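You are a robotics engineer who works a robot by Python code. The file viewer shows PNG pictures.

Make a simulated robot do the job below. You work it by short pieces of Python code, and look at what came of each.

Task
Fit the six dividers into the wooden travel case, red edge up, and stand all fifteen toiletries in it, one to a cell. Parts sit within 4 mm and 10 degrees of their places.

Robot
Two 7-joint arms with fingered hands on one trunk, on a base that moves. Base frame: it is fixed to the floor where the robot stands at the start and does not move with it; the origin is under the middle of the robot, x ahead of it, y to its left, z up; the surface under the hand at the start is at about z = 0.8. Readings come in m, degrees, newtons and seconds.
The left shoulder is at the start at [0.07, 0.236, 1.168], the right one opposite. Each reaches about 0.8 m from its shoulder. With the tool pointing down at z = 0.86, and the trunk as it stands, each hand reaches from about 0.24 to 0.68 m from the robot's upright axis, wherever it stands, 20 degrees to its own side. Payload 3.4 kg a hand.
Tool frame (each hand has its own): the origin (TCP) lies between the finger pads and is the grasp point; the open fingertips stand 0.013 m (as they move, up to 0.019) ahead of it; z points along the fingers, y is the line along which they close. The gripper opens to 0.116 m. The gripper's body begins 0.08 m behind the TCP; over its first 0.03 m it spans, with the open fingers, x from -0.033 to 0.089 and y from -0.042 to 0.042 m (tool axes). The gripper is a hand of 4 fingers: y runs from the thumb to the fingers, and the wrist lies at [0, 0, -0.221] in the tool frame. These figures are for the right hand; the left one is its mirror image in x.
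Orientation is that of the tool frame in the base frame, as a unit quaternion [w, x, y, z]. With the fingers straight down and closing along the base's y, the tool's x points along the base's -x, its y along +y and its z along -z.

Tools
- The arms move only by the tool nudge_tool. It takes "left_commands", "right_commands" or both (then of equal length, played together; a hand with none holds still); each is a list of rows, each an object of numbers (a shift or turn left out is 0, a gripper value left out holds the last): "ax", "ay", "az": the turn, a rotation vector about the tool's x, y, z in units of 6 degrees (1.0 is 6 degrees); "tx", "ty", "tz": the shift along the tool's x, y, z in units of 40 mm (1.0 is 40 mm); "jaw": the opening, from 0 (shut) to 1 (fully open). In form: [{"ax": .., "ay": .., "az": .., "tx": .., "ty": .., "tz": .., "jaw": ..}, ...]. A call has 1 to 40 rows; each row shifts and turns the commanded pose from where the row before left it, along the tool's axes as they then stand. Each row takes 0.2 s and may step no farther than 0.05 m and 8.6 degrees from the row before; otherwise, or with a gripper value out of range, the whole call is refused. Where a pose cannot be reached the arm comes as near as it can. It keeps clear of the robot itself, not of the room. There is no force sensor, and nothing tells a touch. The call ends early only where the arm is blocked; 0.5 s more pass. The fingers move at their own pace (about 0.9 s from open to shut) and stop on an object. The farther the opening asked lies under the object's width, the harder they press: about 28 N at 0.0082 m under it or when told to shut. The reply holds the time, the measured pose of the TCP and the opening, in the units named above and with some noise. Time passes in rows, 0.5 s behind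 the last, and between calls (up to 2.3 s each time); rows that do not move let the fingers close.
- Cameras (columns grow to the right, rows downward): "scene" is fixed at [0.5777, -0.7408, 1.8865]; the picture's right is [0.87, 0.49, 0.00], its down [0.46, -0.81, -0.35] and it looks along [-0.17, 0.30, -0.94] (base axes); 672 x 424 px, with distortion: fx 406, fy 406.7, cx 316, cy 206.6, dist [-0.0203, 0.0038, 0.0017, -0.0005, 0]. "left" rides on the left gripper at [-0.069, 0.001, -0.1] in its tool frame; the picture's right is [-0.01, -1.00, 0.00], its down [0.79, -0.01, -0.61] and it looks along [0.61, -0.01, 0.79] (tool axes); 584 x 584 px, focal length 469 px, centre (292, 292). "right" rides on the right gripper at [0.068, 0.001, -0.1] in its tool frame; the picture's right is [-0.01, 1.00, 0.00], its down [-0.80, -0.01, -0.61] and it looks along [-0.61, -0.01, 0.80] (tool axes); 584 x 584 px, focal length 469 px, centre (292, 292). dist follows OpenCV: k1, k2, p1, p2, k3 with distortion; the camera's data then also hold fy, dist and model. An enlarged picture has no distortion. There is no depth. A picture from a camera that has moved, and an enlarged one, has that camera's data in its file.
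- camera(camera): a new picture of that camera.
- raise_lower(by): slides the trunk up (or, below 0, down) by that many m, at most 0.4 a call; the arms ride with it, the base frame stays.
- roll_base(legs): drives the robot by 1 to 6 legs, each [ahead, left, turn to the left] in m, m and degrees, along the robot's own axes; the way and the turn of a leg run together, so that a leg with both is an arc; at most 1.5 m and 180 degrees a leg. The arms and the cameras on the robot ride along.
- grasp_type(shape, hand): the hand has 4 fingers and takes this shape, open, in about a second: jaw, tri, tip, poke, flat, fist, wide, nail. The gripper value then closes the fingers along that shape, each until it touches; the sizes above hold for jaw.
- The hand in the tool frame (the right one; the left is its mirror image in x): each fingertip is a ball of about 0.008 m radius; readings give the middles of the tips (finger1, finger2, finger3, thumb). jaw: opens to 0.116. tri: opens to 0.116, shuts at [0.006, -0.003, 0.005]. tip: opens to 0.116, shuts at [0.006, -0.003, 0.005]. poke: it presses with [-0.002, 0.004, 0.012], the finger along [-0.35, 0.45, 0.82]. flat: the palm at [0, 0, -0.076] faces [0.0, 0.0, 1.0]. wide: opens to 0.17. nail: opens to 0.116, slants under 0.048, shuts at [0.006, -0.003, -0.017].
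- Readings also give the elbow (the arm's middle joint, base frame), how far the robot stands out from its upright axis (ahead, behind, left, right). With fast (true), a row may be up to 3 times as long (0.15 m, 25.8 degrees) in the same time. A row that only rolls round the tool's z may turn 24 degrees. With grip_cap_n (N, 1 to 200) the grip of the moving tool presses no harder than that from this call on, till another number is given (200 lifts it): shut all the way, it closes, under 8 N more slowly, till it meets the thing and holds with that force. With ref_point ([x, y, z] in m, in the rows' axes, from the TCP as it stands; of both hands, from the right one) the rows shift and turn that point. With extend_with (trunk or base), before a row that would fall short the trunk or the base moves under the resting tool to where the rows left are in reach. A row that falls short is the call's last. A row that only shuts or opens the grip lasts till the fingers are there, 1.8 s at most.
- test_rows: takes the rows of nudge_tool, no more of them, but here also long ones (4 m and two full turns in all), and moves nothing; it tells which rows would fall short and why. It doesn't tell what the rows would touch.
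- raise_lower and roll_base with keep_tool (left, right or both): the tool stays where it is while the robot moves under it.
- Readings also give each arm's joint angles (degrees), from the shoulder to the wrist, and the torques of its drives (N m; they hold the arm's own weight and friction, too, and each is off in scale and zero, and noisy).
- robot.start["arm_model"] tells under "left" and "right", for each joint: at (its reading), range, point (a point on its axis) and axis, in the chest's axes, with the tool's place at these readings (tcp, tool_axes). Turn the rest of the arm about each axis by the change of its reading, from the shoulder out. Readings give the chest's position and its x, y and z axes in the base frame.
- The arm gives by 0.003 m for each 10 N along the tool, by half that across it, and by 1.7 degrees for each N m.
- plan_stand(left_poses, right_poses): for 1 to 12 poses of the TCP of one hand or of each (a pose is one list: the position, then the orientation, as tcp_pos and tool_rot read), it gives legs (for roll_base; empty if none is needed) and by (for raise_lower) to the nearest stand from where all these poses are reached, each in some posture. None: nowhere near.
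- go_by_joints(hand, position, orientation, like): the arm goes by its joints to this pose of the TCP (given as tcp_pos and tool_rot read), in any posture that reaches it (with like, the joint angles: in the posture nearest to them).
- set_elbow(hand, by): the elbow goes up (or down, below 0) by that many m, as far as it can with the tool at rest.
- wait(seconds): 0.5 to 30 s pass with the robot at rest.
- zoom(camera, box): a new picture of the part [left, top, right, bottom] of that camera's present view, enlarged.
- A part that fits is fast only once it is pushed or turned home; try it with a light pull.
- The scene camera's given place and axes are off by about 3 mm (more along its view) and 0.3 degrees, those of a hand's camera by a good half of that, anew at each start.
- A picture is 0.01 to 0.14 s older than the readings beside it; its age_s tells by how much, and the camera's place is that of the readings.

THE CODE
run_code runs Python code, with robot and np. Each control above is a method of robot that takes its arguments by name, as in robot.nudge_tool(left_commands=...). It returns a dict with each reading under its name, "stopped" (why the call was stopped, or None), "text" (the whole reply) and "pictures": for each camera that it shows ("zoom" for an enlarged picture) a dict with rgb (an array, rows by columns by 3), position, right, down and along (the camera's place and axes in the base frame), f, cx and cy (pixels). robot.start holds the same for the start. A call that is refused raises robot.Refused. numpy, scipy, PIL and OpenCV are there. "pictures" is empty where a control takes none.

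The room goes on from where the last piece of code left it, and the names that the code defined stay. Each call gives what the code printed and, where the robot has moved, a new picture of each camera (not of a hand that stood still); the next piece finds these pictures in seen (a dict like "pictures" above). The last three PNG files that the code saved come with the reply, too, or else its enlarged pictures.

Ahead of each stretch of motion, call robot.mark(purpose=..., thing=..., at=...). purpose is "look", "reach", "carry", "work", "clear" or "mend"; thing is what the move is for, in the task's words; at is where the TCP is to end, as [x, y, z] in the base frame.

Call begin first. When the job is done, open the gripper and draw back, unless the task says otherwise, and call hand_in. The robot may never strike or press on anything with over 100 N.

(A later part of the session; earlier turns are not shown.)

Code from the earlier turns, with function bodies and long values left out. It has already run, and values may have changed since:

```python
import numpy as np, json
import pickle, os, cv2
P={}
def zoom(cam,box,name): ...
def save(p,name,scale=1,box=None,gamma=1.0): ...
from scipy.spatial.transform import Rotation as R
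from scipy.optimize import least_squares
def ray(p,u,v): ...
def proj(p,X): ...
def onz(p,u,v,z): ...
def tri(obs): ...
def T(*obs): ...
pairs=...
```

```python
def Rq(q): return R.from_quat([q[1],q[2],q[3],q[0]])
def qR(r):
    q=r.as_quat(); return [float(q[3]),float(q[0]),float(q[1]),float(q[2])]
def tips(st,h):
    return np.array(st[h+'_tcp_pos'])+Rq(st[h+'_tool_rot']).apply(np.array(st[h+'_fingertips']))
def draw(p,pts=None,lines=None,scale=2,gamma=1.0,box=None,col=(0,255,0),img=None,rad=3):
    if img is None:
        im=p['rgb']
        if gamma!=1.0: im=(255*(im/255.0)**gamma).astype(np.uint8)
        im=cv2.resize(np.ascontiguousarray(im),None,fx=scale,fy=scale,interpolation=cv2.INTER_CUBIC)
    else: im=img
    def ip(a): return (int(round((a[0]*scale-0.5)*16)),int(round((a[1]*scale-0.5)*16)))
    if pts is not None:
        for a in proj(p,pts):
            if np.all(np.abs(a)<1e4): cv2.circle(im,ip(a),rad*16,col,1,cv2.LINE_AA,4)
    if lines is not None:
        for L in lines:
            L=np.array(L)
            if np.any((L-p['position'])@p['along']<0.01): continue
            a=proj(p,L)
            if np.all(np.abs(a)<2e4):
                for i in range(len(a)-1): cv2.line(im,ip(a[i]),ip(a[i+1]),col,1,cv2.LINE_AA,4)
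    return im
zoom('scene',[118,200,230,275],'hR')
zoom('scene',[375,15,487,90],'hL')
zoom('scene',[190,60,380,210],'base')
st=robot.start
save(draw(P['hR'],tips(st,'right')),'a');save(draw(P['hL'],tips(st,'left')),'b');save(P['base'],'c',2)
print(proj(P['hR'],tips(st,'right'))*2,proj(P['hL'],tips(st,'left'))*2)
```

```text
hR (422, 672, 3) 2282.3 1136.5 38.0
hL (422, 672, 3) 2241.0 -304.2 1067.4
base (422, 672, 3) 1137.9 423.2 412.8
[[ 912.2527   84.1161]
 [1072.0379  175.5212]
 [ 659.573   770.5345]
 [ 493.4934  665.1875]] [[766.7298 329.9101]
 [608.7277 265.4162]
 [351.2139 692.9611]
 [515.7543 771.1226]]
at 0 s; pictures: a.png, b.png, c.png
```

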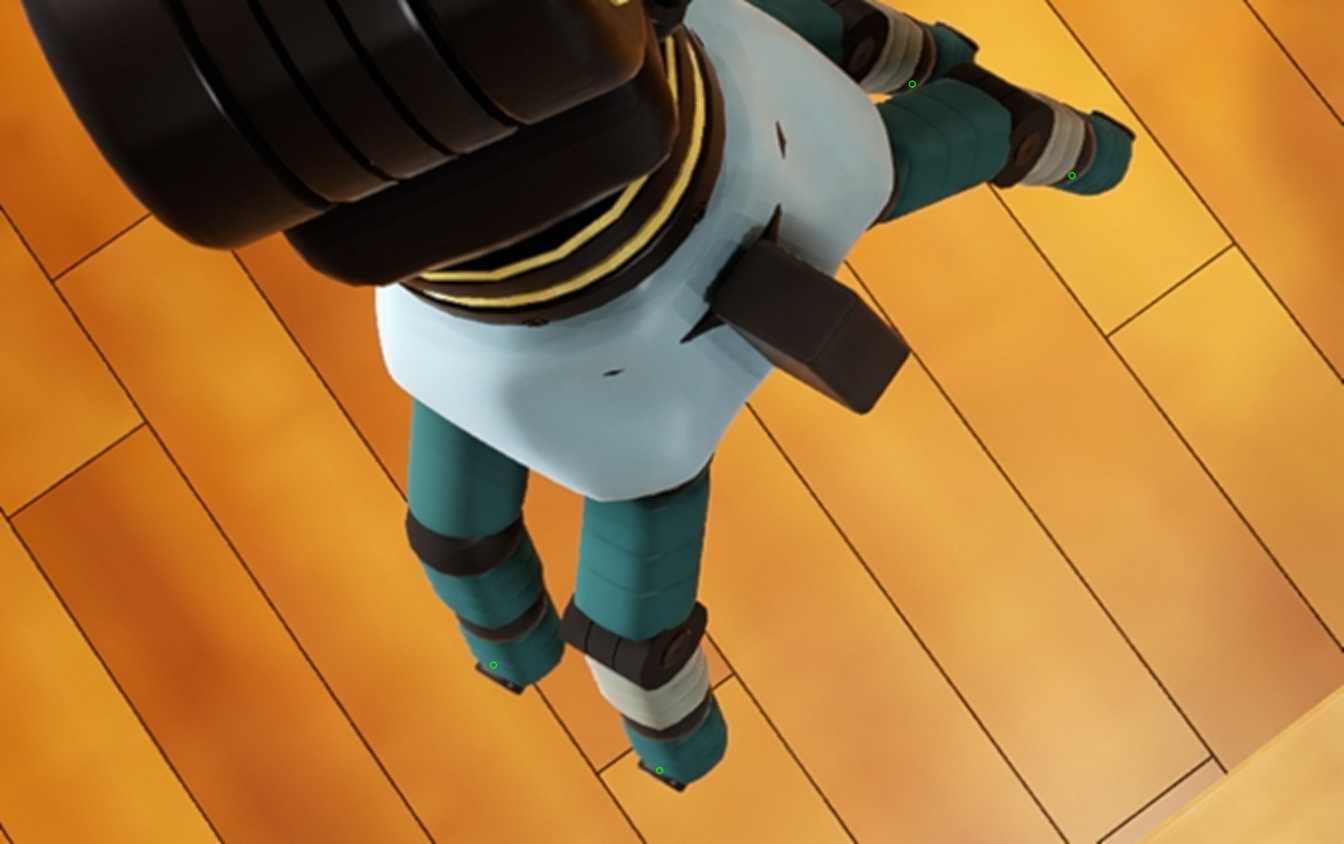

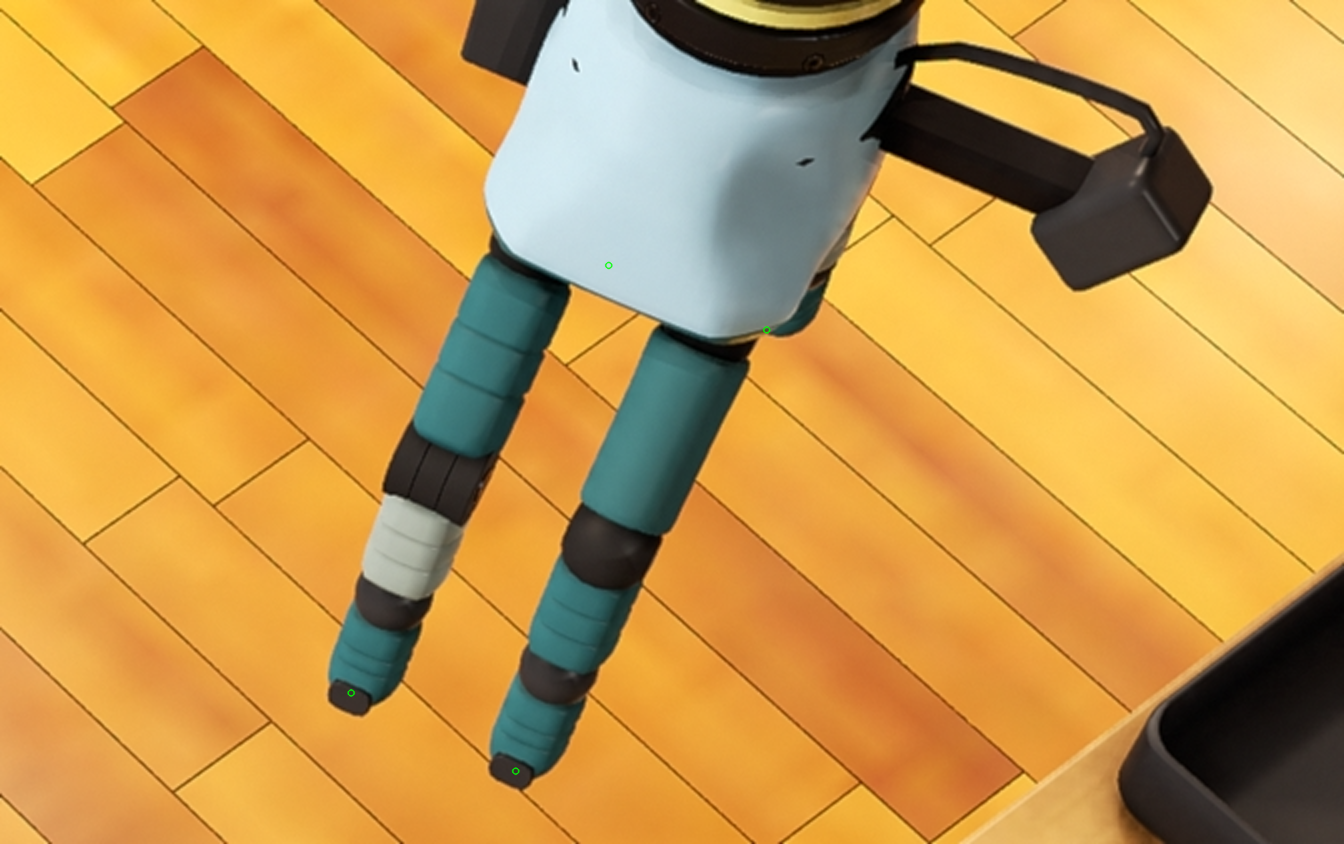

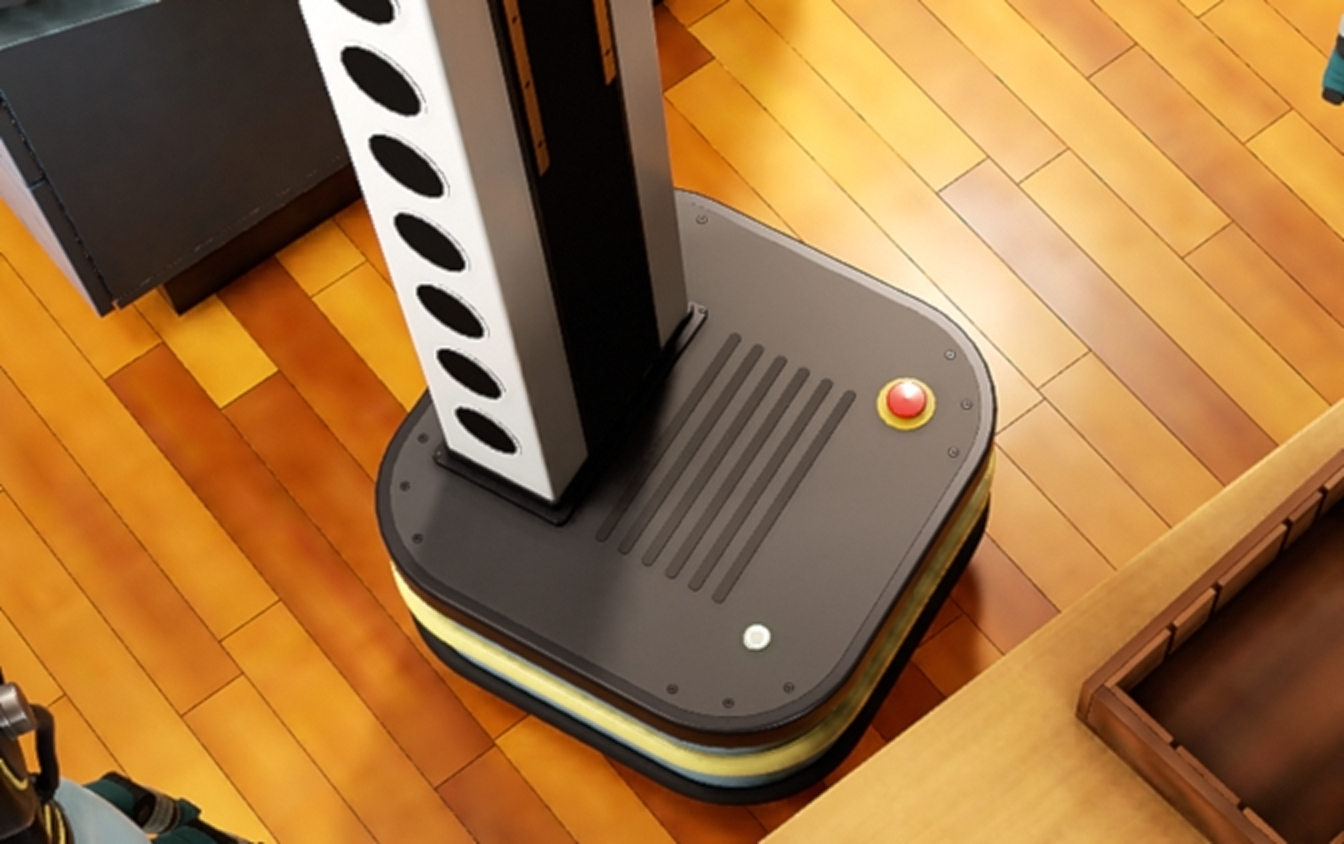

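```python
zoom('left',[160,90,380,310],'lb')
zoom('left',[260,0,584,200],'lt')
zoom('right',[280,0,584,200],'rt')
save(P['lb'],'a',2);save(P['lt'],'b',2,gamma=0.7);save(P['rt'],'c',2,gamma=0.7)
```

```text
lb (584, 584, 3) 1245.6 350.4 536.2
lt (584, 584, 3) 845.8 57.7 526.3
rt (584, 584, 3) 901.4 23.1 560.9
at 0 s; pictures: a.png, b.png, c.png
```

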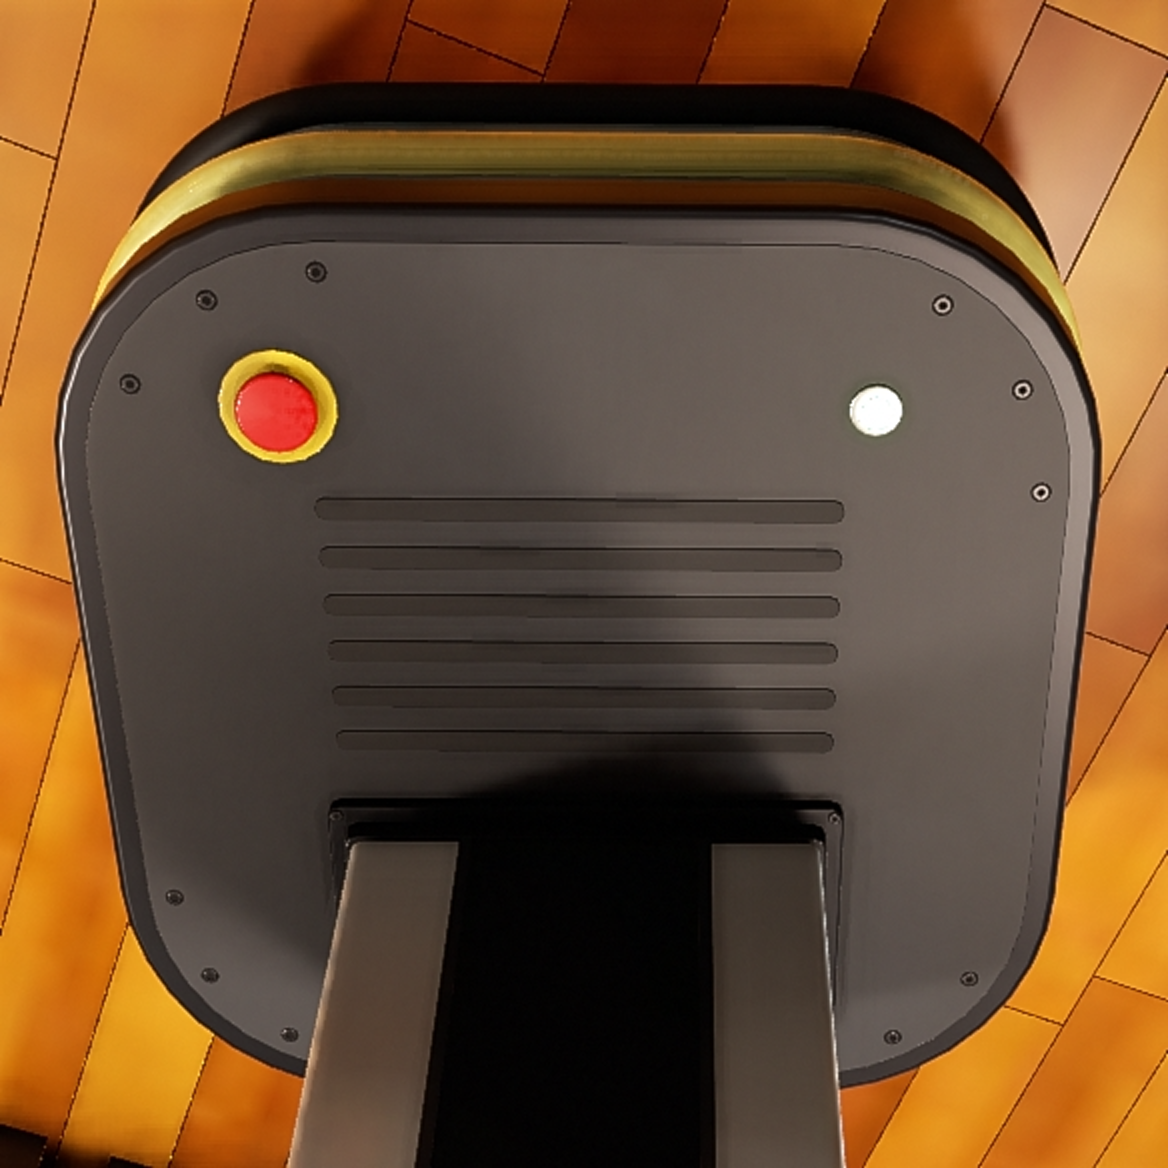

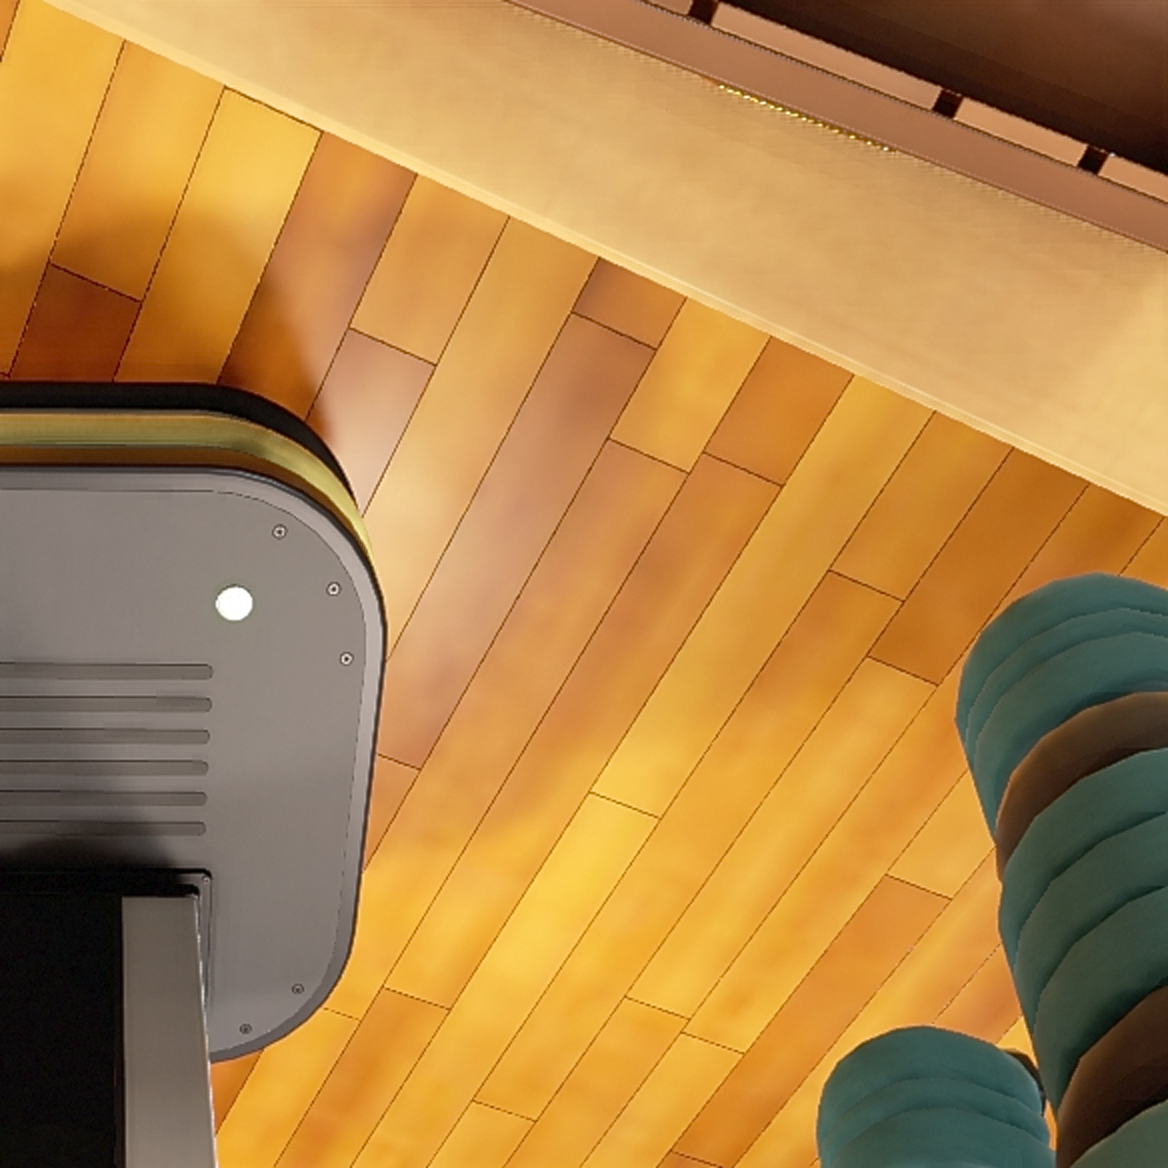

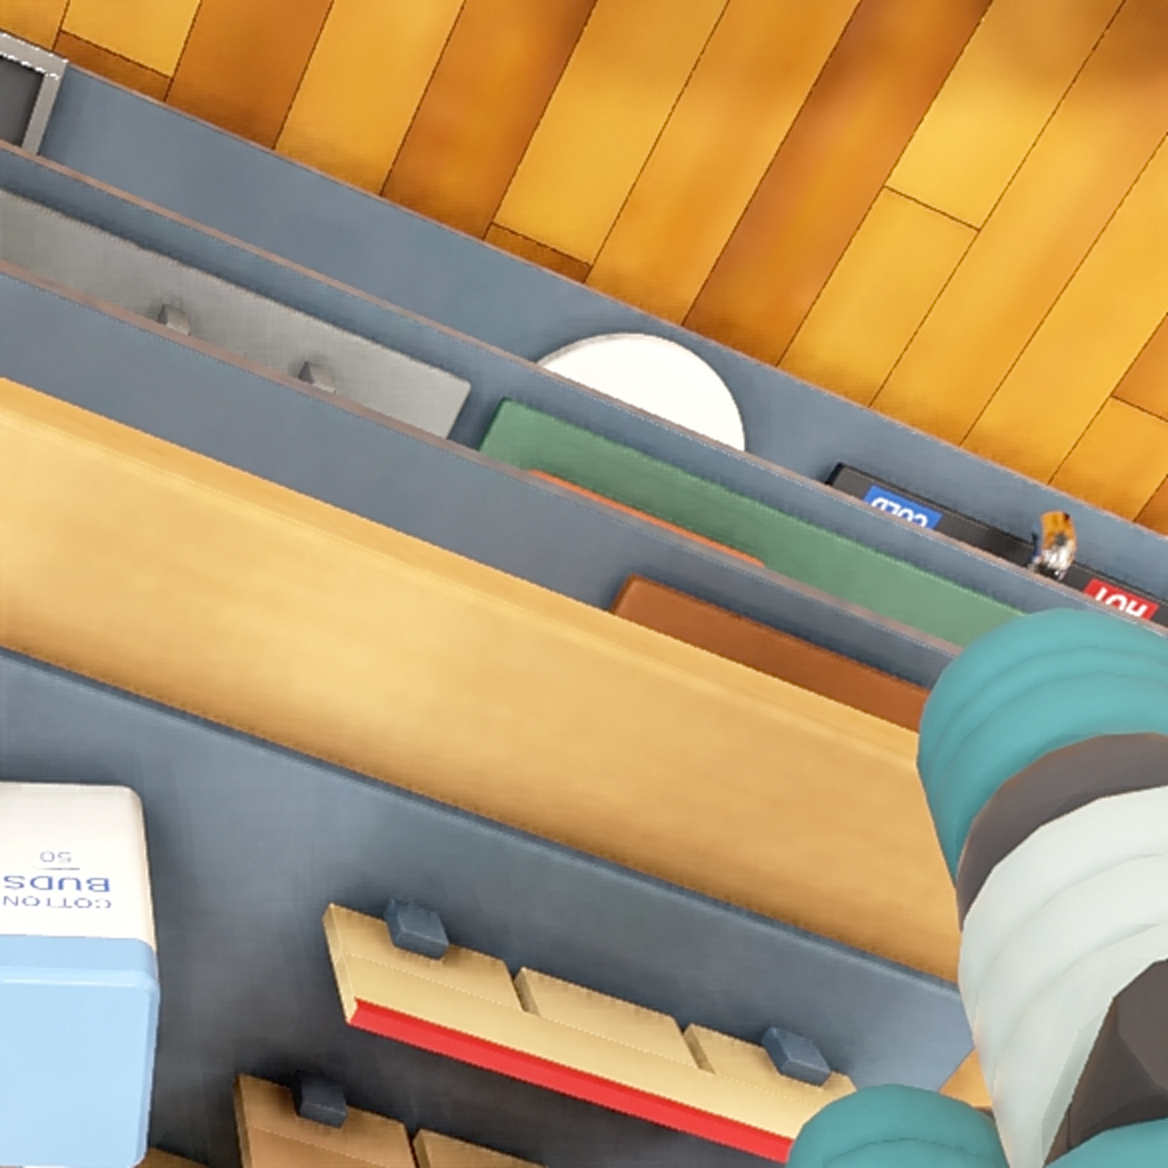

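```python
CAM={}   # picture name -> camera name
for n in P:
    CAM[n]='right' if n in('right0','r1','r2','r3','rt') else 'left' if n in('left0','lb','lt') else 'scene'
_zoom=zoom
def zoom(cam,box,name):
    CAM[name]=cam; return _zoom(cam,box,name)
COR={'scene':np.zeros(6),'right':np.zeros(6),'left':np.zeros(6)}  # in camera axes: shift(m), turn(rad)
def cp(n,cor=None):
    p=P[n]; c=(cor or COR)[CAM[n]]
    A=np.c_[p['right'],p['down'],p['along']]
    U,_,Vt=np.linalg.svd(A);A=U@Vt
    B=A@R.from_rotvec(c[3:]).as_matrix()
    q=dict(p); q['position']=p['position']+A@c[:3]; q['right'],q['down'],q['along']=B.T
    return q
pairs2={k:v for k,v in pairs.items() if k not in('mat corner','stick1','buds1','mat corner2')}
for i,(a,b) in enumerate([((876,410),(757,637)),((942,305),(789,688)),((1022,390),(728,703)),((1041,492),(672,689)),((316,271),(953,453)),((206,299),(966,404)),((130,384),(950,355)),((969,979),(417,539)),((893,1037),(404,486)),((174,897),(701,219))]):
    pairs2['b%d'%i]=(('lb',*a,2),('base',*b,2))
pairs2['g3']=(('lt',704,10,2),('c1',556,272,2))
pairs2['g2']=(('lt',948,104,2),('c1',406,408,2))
pairs2['g1']=(('lt',1094,161,2),('c1',310,494,2))
nomR=np.array([[0.019,0.066,0.005],[-0.019,0.066,0.005],[-0.019,-0.066,0.005],[0.019,-0.066,0.005]])
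nomL=nomR*[-1,1,1]
tR=np.array(st['right_tcp_pos'])+Rq(st['right_tool_rot']).apply(nomR)
tL=np.array(st['left_tcp_pos'])+Rq(st['left_tool_rot']).apply(nomL)
known=[('hR',932,60,tR[0]),('hR',1090,150,tR[1]),('hR',682,743,tR[2]),('hR',518,643,tR[3]),('hL',368,668,tL[2]),('hL',528,742,tL[3])]
def res(x):
    cor={'scene':x[:6],'right':x[6:12],'left':x[12:18]}
    C={n:cp(n,cor) for n in P}
    r=[x[:2]/0.003,x[2:3]/0.005,x[3:6]/np.radians(0.3),x[6:9]/0.0017,x[9:12]/np.radians(0.17),x[12:15]/0.0017,x[15:18]/np.radians(0.17)]
    for k,o in pairs2.items():
        X,e=tri([(C[n],u/s,v/s) for n,u,v,s in o])
        for n,u,v,s in o:
            oo,d=ray(C[n],u/s,v/s); w=X-oo; r.append((w-d*(d@w))/0.0004)
    for n,u,v,X in known:
        oo,d=ray(C[n],u/2,v/2); w=X-oo; r.append((w-d*(d@w))/0.001)
    return np.concatenate(r)
s=least_squares(res,np.zeros(18),x_scale=1e-3)
COR={'scene':s.x[:6],'right':s.x[6:12],'left':s.x[12:18]}
for k,c in COR.items(): print(k,c[:3]*1000,np.degrees(c[3:]))
def T(*obs):
    X,e=tri([(cp(n),u/s,v/s) for n,u,v,s in obs]); return X,[float(a) for a in e]
for k,o in {**pairs,**pairs2}.items(): print(k,*T(*o))
```

```text
scene [-0.7102  1.8138 -0.5056] [-0.2136 -0.1483  0.0593]
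right [ 0.3996 -0.7966 -2.1845] [0.0189 0.0251 0.0421]
left [0.1899 0.7495 0.7146] [0.0124 0.0117 0.0505]
S1 L near [ 0.3522 -0.6069  0.8518] [0.06, 0.06]
S1 L far [ 0.3565 -0.6085  0.8541] [0.25, 0.25]
S2 L near [ 0.3987 -0.6247  0.8515] [0.28, 0.28]
S2 L far [ 0.4029 -0.6264  0.8543] [0.08, 0.08]
S2 R near [ 0.4484 -0.4962  0.8511] [0.25, 0.25]
S2 R far [ 0.4523 -0.4982  0.8535] [0.07, 0.07]
S3 L near [ 0.4453 -0.6428  0.8511] [0.07, 0.07]
S3 L far [ 0.4495 -0.6444  0.8542] [0.09, 0.09]
S3 R near [ 0.4953 -0.5139  0.8505] [0.12, 0.12]
S3 R far [ 0.499  -0.5158  0.8531] [0.3, 0.3]
S4 L near [ 0.492  -0.6607  0.8511] [0.18, 0.18]
S4 L far [ 0.4959 -0.6623  0.8546] [0.16, 0.16]
S4 R near [ 0.5415 -0.5319  0.8509] [0.22, 0.22]
S4 R far [ 0.5452 -0.5336  0.8536] [0.19, 0.19]
L1 L near [ 0.3908 -0.7161  0.851 ] [0.1, 0.1]
L1 L far [ 0.395  -0.7176  0.853 ] [0.03, 0.03]
L1 R near [ 0.4687 -0.5352  0.8512] [0.03, 0.03]
L1 R far [ 0.4724 -0.5373  0.8537] [0.2, 0.2]
pink3 cap [ 0.5733 -0.6228  0.8842] [0.37, 0.37]
orange3 cap [ 0.6378 -0.5999  0.8874] [0.02, 0.02]
pink1 cap [ 0.3202 -0.7263  0.8847] [0.2, 0.2]
pink2 cap [ 0.5475 -0.7444  0.885 ] [0.2, 0.2]
orange2 cap [ 0.4881 -0.7833  0.8863] [0.14, 0.14]
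balm3 [ 0.5452 -0.8081  0.8784] [0.19, 0.19]
balm1 [ 0.3751 -0.8159  0.8764] [0.28, 0.28]
buds1 [ 0.3459 -0.6709  0.8852] [0.73, 0.73]
buds2 [ 0.4645 -0.6904  0.8866] [0.23, 0.23]
buds3 [ 0.5761 -0.6909  0.8883] [0.22, 0.22]
stick3 [ 0.5681 -0.5579  0.887 ] [0.13, 0.13]
stick1 [ 0.432  -0.758   0.8861] [0.7, 0.7]
mat corner [ 0.6909 -0.5631  0.8095] [0.3, 0.3]
mat corner2 [ 0.2289 -0.8528  0.8086] [0.15, 0.15]
b0 [ 0.1361 -0.1188  0.2457] [0.21, 0.21]
b1 [ 0.1792 -0.1431  0.2428] [0.17, 0.17]
b2 [ 0.1441 -0.1779  0.2428] [0.0, 0.0]
b3 [ 0.1    -0.1896  0.2432] [0.17, 0.17]
b4 [0.1904 0.1047 0.2421] [0.22, 0.22]
b5 [0.1785 0.1494 0.243 ] [0.38, 0.38]
b6 [0.1442 0.1836 0.2438] [0.3, 0.3]
b7 [-0.1477 -0.1781  0.2433] [0.36, 0.36]
b8 [-0.1827 -0.1435  0.2437] [0.19, 0.19]
b9 [-0.1041  0.1956  0.2443] [0.08, 0.08]
g3 [ 0.5004 -0.1554  0.8432] [0.02, 0.02]
g2 [ 0.4852 -0.2059  0.8435] [0.03, 0.03]
g1 [ 0.4756 -0.2376  0.8438] [0.07, 0.07]
at 0 s; pictures: none, as the robot has not moved
```

```python
def frame(c,ang):
    # ang: heading of the 'n' axis in degrees; u is to its left
    a=np.radians(ang); return np.array(c,float),np.array([np.cos(a),np.sin(a),0]),np.array([-np.sin(a),np.cos(a),0])
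def ortho(names,F,z,ur,nr,ppm=5000,gamma=0.7,grid=0.01):
    # picture: right = -u (robot's right), up = +n
    c,nv,uv=F
    W=int(round((ur[1]-ur[0])*ppm));H=int(round((nr[1]-nr[0])*ppm))
    uu=ur[1]-(np.arange(W)+.5)/ppm; nn=nr[1]-(np.arange(H)+.5)/ppm
    U,N=np.meshgrid(uu,nn)
    X=np.array([c[0],c[1],z])+U[...,None]*uv+N[...,None]*nv
    out=np.zeros((H,W,3),np.uint8)
    for n in names[::-1]:
        p=cp(n) if isinstance(n,str) else n; q=proj(p,X.reshape(-1,3)).reshape(H,W,2)-0.5
        im=cv2.remap(p['rgb'],q[...,0].astype(np.float32),q[...,1].astype(np.float32),cv2.INTER_CUBIC)
        h,w=p['rgb'].shape[:2]
        m=(q[...,0]>1)&(q[...,0]<w-2)&(q[...,1]>1)&(q[...,1]<h-2)&((X-p['position'])@p['along']>0)
        out[m]=im[m]
    out=(255*(out/255.0)**gamma).astype(np.uint8)
    if grid:
        for k in range(int(np.ceil(ur[0]/grid)),int(ur[1]/grid)+1):
            x=int((ur[1]-k*grid)*ppm); cv2.line(out,(x,0),(x,12),(0,255,255),1); cv2.line(out,(x,H-12),(x,H),(0,255,255),1)
            if k%2==0: cv2.putText(out,'%d'%round(k*grid*1000),(x-12,26),0,0.4,(0,255,255),1)
        for k in range(int(np.ceil(nr[0]/grid)),int(nr[1]/grid)+1):
            y=int((nr[1]-k*grid)*ppm); cv2.line(out,(0,y),(12,y),(0,255,255),1); cv2.line(out,(W-12,y),(W,y),(0,255,255),1)
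            if k%2==0: cv2.putText(out,'%d'%round(k*grid*1000),(14,y+4),0,0.4,(0,255,255),1)
    return out
zc=0.8435
cs=[onz(cp('c1'),738/2,61/2,zc),onz(cp('c1'),1222/2,475/2,zc),onz(cp('c2'),606/2,712/2,zc),onz(cp('c2'),121/2,260/2,zc)]
print(np.array(cs)); cc=np.mean(cs,0); 
for i in range(4):
    d=cs[(i+1)%4]-cs[i]; print(np.linalg.norm(d),np.degrees(np.arctan2(d[1],d[0])))
d=cs[0]-cs[3]+cs[1]-cs[2]; cang=np.degrees(np.arctan2(d[1],d[0]))-90; print(cc,cang)
FC=frame(cc,cang)
save(ortho(['c1','c2'],FC,zc,(-0.13,0.13),(-0.1,0.1)),'a')
```

```text
[[ 0.5139 -0.0813  0.8435]
 [ 0.6612 -0.1263  0.8435]
 [ 0.5987 -0.3327  0.8435]
 [ 0.4515 -0.288   0.8435]]
0.153999335635117 -16.98289233965073
0.2156150477463543 -106.84985958793597
0.153812752183627 163.10169336719008
0.21584263462067918 73.19957370496478
[ 0.5563 -0.2071  0.8435] -16.825129903857828
at 0 s; pictures: a.png
```

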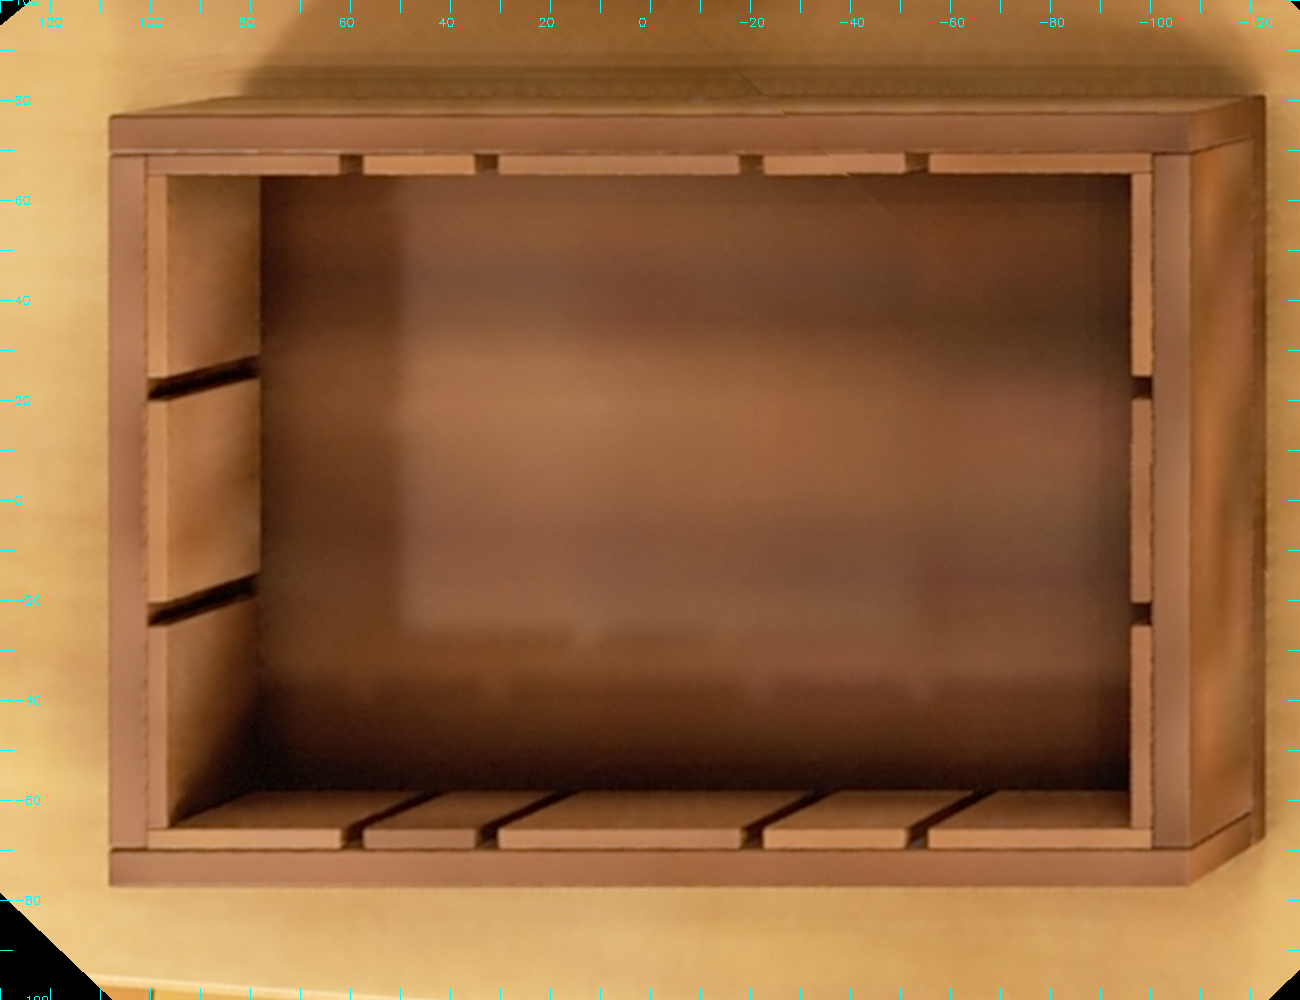

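```python
FT=frame([0,0,0],-21.13)
def nu(X,F=FT): 
    d=np.asarray(X)[...,:2]-F[0][:2]; return np.stack([d@F[1][:2],d@F[2][:2]],-1)
def xy(n,u,z,F=FT): return np.array([F[0][0],F[0][1],z])+n*F[1]+u*F[2]
zoom('scene',[170,290,282,360],'s5'); zoom('scene',[190,325,302,395],'s6'); zoom('scene',[255,315,367,385],'s7'); zoom('scene',[205,258,317,328],'s8')
SN=['s1','s2','s3','s4','s5','s6','s7','s8','z3','z2']
save(ortho(SN,FT,0.8525,(-0.57,-0.25),(0.52,0.85),ppm=4000),'a')
save(ortho(SN,FT,0.886,(-0.76,-0.28),(0.52,0.85),ppm=3000,gamma=1),'b')
print(nu(cc))
```

```text
s5 (422, 672, 3) 2426.3 875.2 -496.2
s6 (422, 672, 3) 2426.3 755.4 -705.6
s7 (422, 672, 3) 2430.0 365.5 -646.6
s8 (422, 672, 3) 2431.9 665.7 -305.8
[0.5935 0.0074]
at 0 s; pictures: a.png, b.png
```

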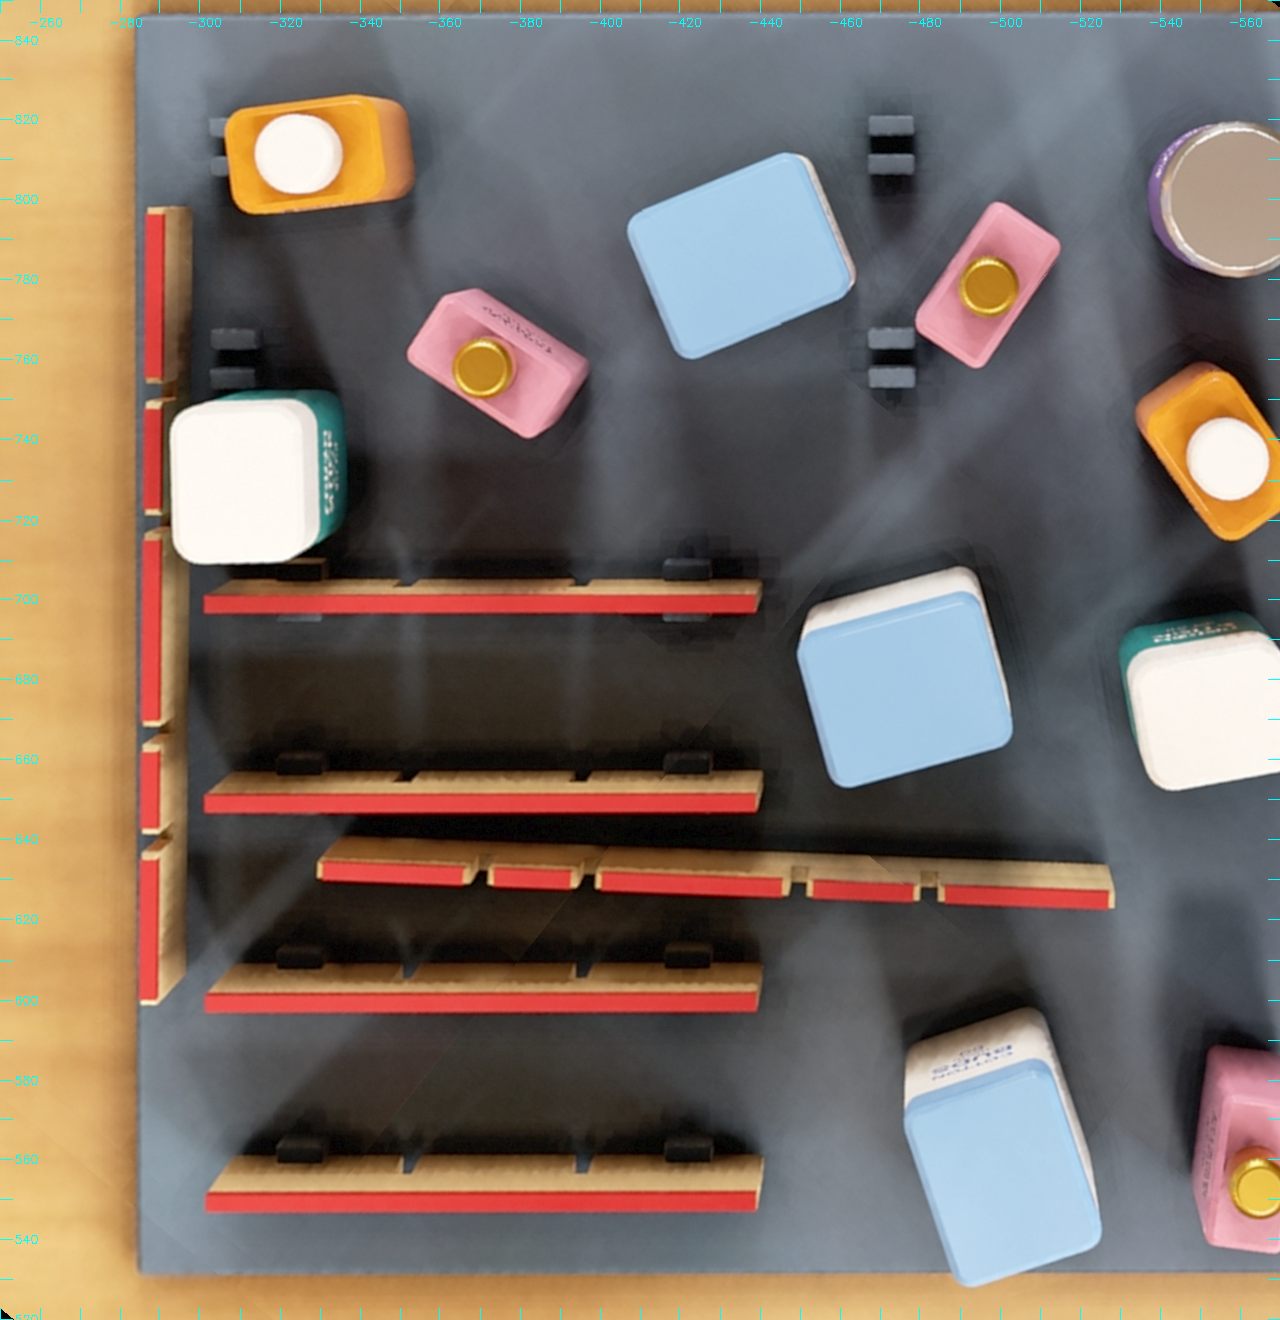

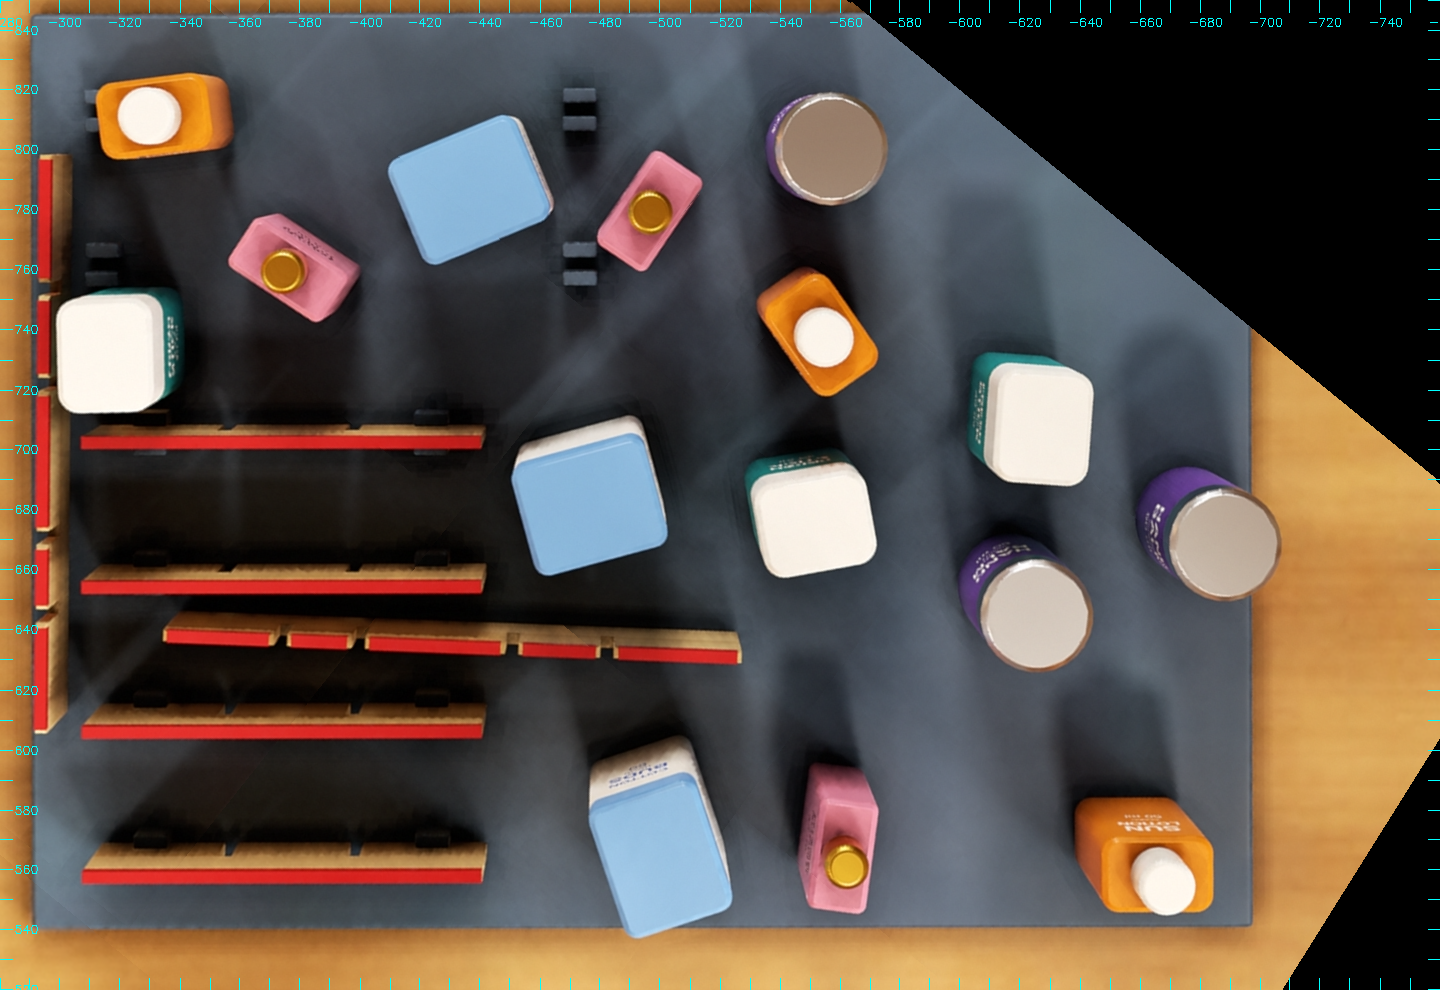

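```python
# table edge
for n,u,v in [('c1',0/2,523/2),('c1',698/2,0),('s3',0,327/2),('s3',428/2,0),('lt',50/2,0),('lt',1168/2,517/2),('rt',0,378/2),('rt',918/2,738/2)]:
    print(n,nu(onz(cp(n),u,v,0.803)))
# lowest shelf edge for assumed heights
for z in(0.08,0.15,0.25):
    print(z,nu(onz(cp('rt'),384/2,196/2,z)),nu(onz(cp('rt'),1135/2,523/2,z)))
# base outline
for u,v,z in [(600,85,0.05),(600,128,0.15),(600,205,0.22),(57,440,0.22),(1101,450,0.22),(1040,215,0.05)]:
    print(onz(cp('lb'),u/2,v/2,z))
print('cabinet',onz(cp('base'),180/2,313/2,0),onz(cp('base'),360/2,200/2,0),onz(cp('base'),103/2,316/2,0.1))
def down(head,tilt=0):
    # tool z down, tool x at heading 'head' (deg); tilt: fingers lean toward tool +x
    return R.from_euler('z',head,degrees=True)*R.from_euler('x',180,degrees=True)*R.from_euler('y',tilt,degrees=True)
poses=[list(xy(0.80,-0.556,0.87))+qR(down(249)),list(xy(0.80,-0.556,0.99))+qR(down(249)),list(xy(0.811,-0.33,0.88))+qR(down(339)),list(xy(0.669,-0.688,0.87))+qR(down(249)),
 list(xy(0.045,0.08,0.87,FC))+qR(down(343)),list(xy(0.045,0.08,0.99,FC))+qR(down(343)),list(xy(-0.045,-0.08,0.87,FC))+qR(down(343))]
print(robot.plan_stand(right_poses=[[float(a) for a in p] for p in poses])['text'])
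```

```text
c1 [ 0.476  -0.0973]
c1 [0.4777 0.1369]
s3 [ 0.4764 -0.4692]
s3 [ 0.4762 -0.3462]
lt [0.4748 0.1502]
lt [ 0.4744 -0.1441]
rt [ 0.4708 -0.5457]
rt [ 0.4711 -0.3356]
0.08 [ 0.4946 -0.3291] [0.4949 0.1769]
0.15 [ 0.4871 -0.3448] [0.4874 0.1283]
0.25 [ 0.4764 -0.3673] [0.4766 0.0591]
[ 0.2079 -0.0013  0.05  ]
[ 0.2188 -0.0047  0.15  ]
[ 0.2098 -0.0069  0.22  ]
[0.1095 0.2233 0.22  ]
[ 0.1089 -0.2167  0.22  ]
[ 0.1512 -0.2054  0.05  ]
cabinet [-0.5875 -0.004   0.    ] [-0.5086  0.1889  0.    ] [-0.585  -0.0804  0.1   ]
legs: [[0.075, -0.3, 0.0], [0.0, 0.0, 30.0]]
by: 0.0
at 0 s; pictures: scene
```

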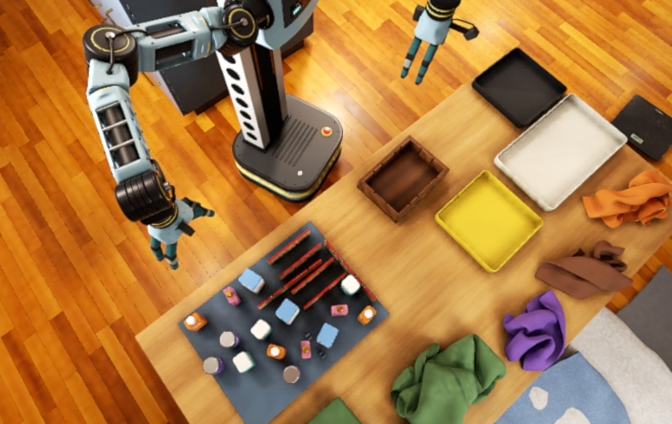

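```python
AM=robot.start['arm_model']
def fk(h,q,full=False):
    m=AM[h]; Rt=np.array(m['tool_axes']).T; p=np.array(m['tcp']); pts=np.array(m['point'],float)
    for i in range(6,-1,-1):
        r=R.from_rotvec(np.array(m['axis'][i])/np.linalg.norm(m['axis'][i])*np.radians(q[i]-m['at'][i])).as_matrix(); o=np.array(m['point'][i])
        p=o+r@(p-o); Rt=r@Rt; pts[i+1:]=o+(pts[i+1:]-o)@r.T
    return (p,Rt,pts) if full else (p,Rt)
def ik(h,pos,rot,base,q0=None,zc=1.169):
    Rb=R.from_euler('z',base[2],degrees=True); pc=Rb.inv().apply(np.array(pos)-[base[0],base[1],zc]); Rc=(Rb.inv()*rot).as_matrix()
    m=AM[h]; rg=np.array(m['range']); q0=np.array(m['at'] if q0 is None else q0,float)
    def f(q):
        p,Rt=fk(h,q); return np.r_[(p-pc)*1000,R.from_matrix(Rc.T@Rt).as_rotvec()*300,(q-q0)*0.003]
    s=least_squares(f,np.clip(q0,rg[:,0]+1,rg[:,1]-1),bounds=(rg[:,0],rg[:,1]))
    return s.x,np.linalg.norm(s.fun[:6])
pp=np.array(AM['right']['point']); print(np.linalg.norm(pp[3]-pp[1]),np.linalg.norm(pp[5]-pp[3]))
for q4 in(2,10,20,30,40,60,90,120,140):
    q=list(AM['right']['at']);q[3]=q4;_,_,pt=fk('right',q,True);print(q4,round(np.linalg.norm(pt[5]-pt[1]),3),end='; ')
print()
tg=[(xy(0.80,-0.556,0.87),249),(xy(0.811,-0.33,0.88),339),(xy(0.669,-0.688,0.87),249),(xy(0.55,-0.35,0.845),249),(xy(0.55,-0.35,0.96),249),(xy(0.045,0.08,0.87,FC),343),(xy(0.045,0.08,0.97,FC),343),(xy(-0.045,-0.08,0.87,FC),343),(xy(0.022,-0.04,0.85,FC),253)]
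for base in[(0.11,-0.19,0),(0.10,-0.22,0),(0.09,-0.25,10)]:
    print(base,nu(np.array(base)))
    for p,h in tg:
        q,e=ik('right',p,down(h),base,[70,60,-56,60,-67,90,0]); print('  ',np.round(q),round(e,1))
    q,e=ik('left',xy(0,0.25,0.97,FC),down(253.2,15),base); print(' L',np.round(q),round(e,1))
```

```text
0.2750782797677781 0.30479747374281174
2 0.578; 10 0.58; 20 0.578; 30 0.572; 40 0.562; 60 0.529; 90 0.449; 120 0.339; 140 0.253; 
(0.11, -0.19, 0) [ 0.1711 -0.1376]
   [ 63.  74. -68.  56. -93.  82.   1.] 0.0
   [  70.   59.  -73.   73. -100.   87.  -56.] 0.0
   [ 56. 102. -81.  70. -74.  69. -14.] 0.0
   [  53.  100.  -80.  140. -107.   68.   65.] 0.0
   [  7. 147. -24. 144. -53.  42.  42.] 1.7
   [  78.   -1.  -87.   59. -101.   86.  -13.] 0.0
   [ 88.  -0. -83.  61. -95.  96. -12.] 0.0
   [  69.   36.  -83.  116. -108.   92.    5.] 0.0
   [  66.   26.  -78.   94. -112.   92.   83.] 0.0
 L [ 87.  49. -84.  83. -78.  90.  18.] 0.0
(0.1, -0.22, 0) [ 0.1726 -0.1692]
   [ 62.  75. -68.  62. -94.  82.   8.] 0.0
   [  71.   55.  -74.   74. -100.   87.  -52.] 0.0
   [ 56. 104. -81.  78. -77.  69.  -7.] 0.0
   [  51.   93.  -77.  140. -109.   72.   71.] 0.0
   [  1. 147. -14. 144. -52.  42.  49.] 3.2
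   [  79.  -10.  -88.   45. -100.   85.  -18.] 0.0
   [ 89.  -9. -83.  48. -95.  94. -16.] 0.0
   [  70.   30.  -84.  110. -107.   92.    6.] 0.0
   [  68.   19.  -79.   88. -111.   92.   83.] 0.0
 L [ 87.  50. -83.  79. -78.  91.  13.] 0.0
(0.09, -0.25, 10) [ 0.1741 -0.2007]
   [ 55.  93. -72.  75. -84.  74.  13.] 0.0
   [ 64.  70. -69.  85. -98.  86. -46.] 0.0
   [ 62. 120. -94.  87. -73.  63.  -6.] 0.0
   [ -21.  133.  -23.  144. -100.   31.   89.] 9.6
   [  7. 147. -25. 144. -50.  45.  49.] 29.4
   [  79.    1.  -86.   54. -101.   86.  -10.] 0.0
   [ 88.   2. -82.  57. -96.  95.  -9.] 0.0
   [  68.   37.  -81.  114. -108.   93.   12.] 0.0
   [  65.   28.  -76.   93. -111.   92.   89.] 0.0
 L [ 88.  29. -82.  55. -81.  95.   1.] 0.0
at 0 s; pictures: none, as the robot has not moved
```

```python
base=(0.077,-0.19,0)
for p,h in tg:
    q,e=ik('right',p,down(h),base,[70,60,-56,60,-67,90,0]); print('  ',np.round(q),round(e,1))
robot.mark(purpose='reach',thing='first long divider',at=[0.292,-0.861,1.06])
r=robot.roll_base(legs=[[0.076,-0.19,0]])
print(r['text']); LAST=r
```

```text
[ 69.  64. -71.  41. -96.  84.  -3.] 0.0
   [ 74.  51. -76.  60. -99.  87. -60.] 0.0
   [ 54.  96. -76.  64. -77.  73. -13.] 0.0
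   [  52.   93.  -76.  133. -105.   72.   64.] 0.0
   [ 64.  99. -63. 138. -86.  88.  61.] 0.0
   [  80.   -8.  -88.   42. -100.   85.  -23.] 0.0
   [ 89.  -6. -83.  46. -95.  94. -21.] 0.0
   [  70.   34.  -82.  108. -107.   91.   -0.] 0.0
   [  68.   22.  -79.   85. -110.   91.   77.] 0.0
time_s: 2.5
left_tcp_pos: [0.5466, -0.2321, 1.1159]
left_tool_rot: [-0.001, -0.001, 1.0, 0.001]
left_opening: 0.1159
left_shape: jaw
left_fingertips: [[-0.0182, 0.0659, 0.0052], [0.019, 0.0655, 0.0056], [0.0191, -0.0656, 0.0046], [-0.0191, -0.0661, 0.0051]]
left_joint angles: [105.1, 1.6, -78.4, 66.7, -80.4, 106.7, -21.8]
left_joint torques: [13.29, 0.4, 5.57, -1.6, -0.16, 0.13, 0.18]
left_elbow: [0.408, 0.0279, 1.2453]
right_tcp_pos: [0.2946, -0.8595, 1.0594]
right_tool_rot: [-0.001, -0.001, 1.0, 0.001]
right_opening: 0.116
right_shape: jaw
right_fingertips: [[0.0191, 0.0663, 0.0049], [-0.0186, 0.0662, 0.005], [-0.019, -0.0667, 0.0052], [0.0196, -0.066, 0.0051]]
right_joint angles: [48.1, 124.7, -56.3, 83.0, -67.5, 90.1, 55.3]
right_joint torques: [-1.43, 5.14, 4.04, -2.64, 0.04, -0.01, -0.03]
right_elbow: [0.0586, -0.6665, 1.2726]
trunk travel left (down, up): [-0.675, 0.265]
robot x, y, heading: [0.0801, -0.1899, 0.0]
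stands out: [0.564, 0.263, 0.292, 0.747]
chest position: [0.0787, -0.1915, 1.1689]
chest axes: [[1.0, 0.003, -0.0015], [-0.003, 1.0, 0.0015], [0.0016, -0.0015, 1.0]]
at 2 s; pictures: scene, right, left
```

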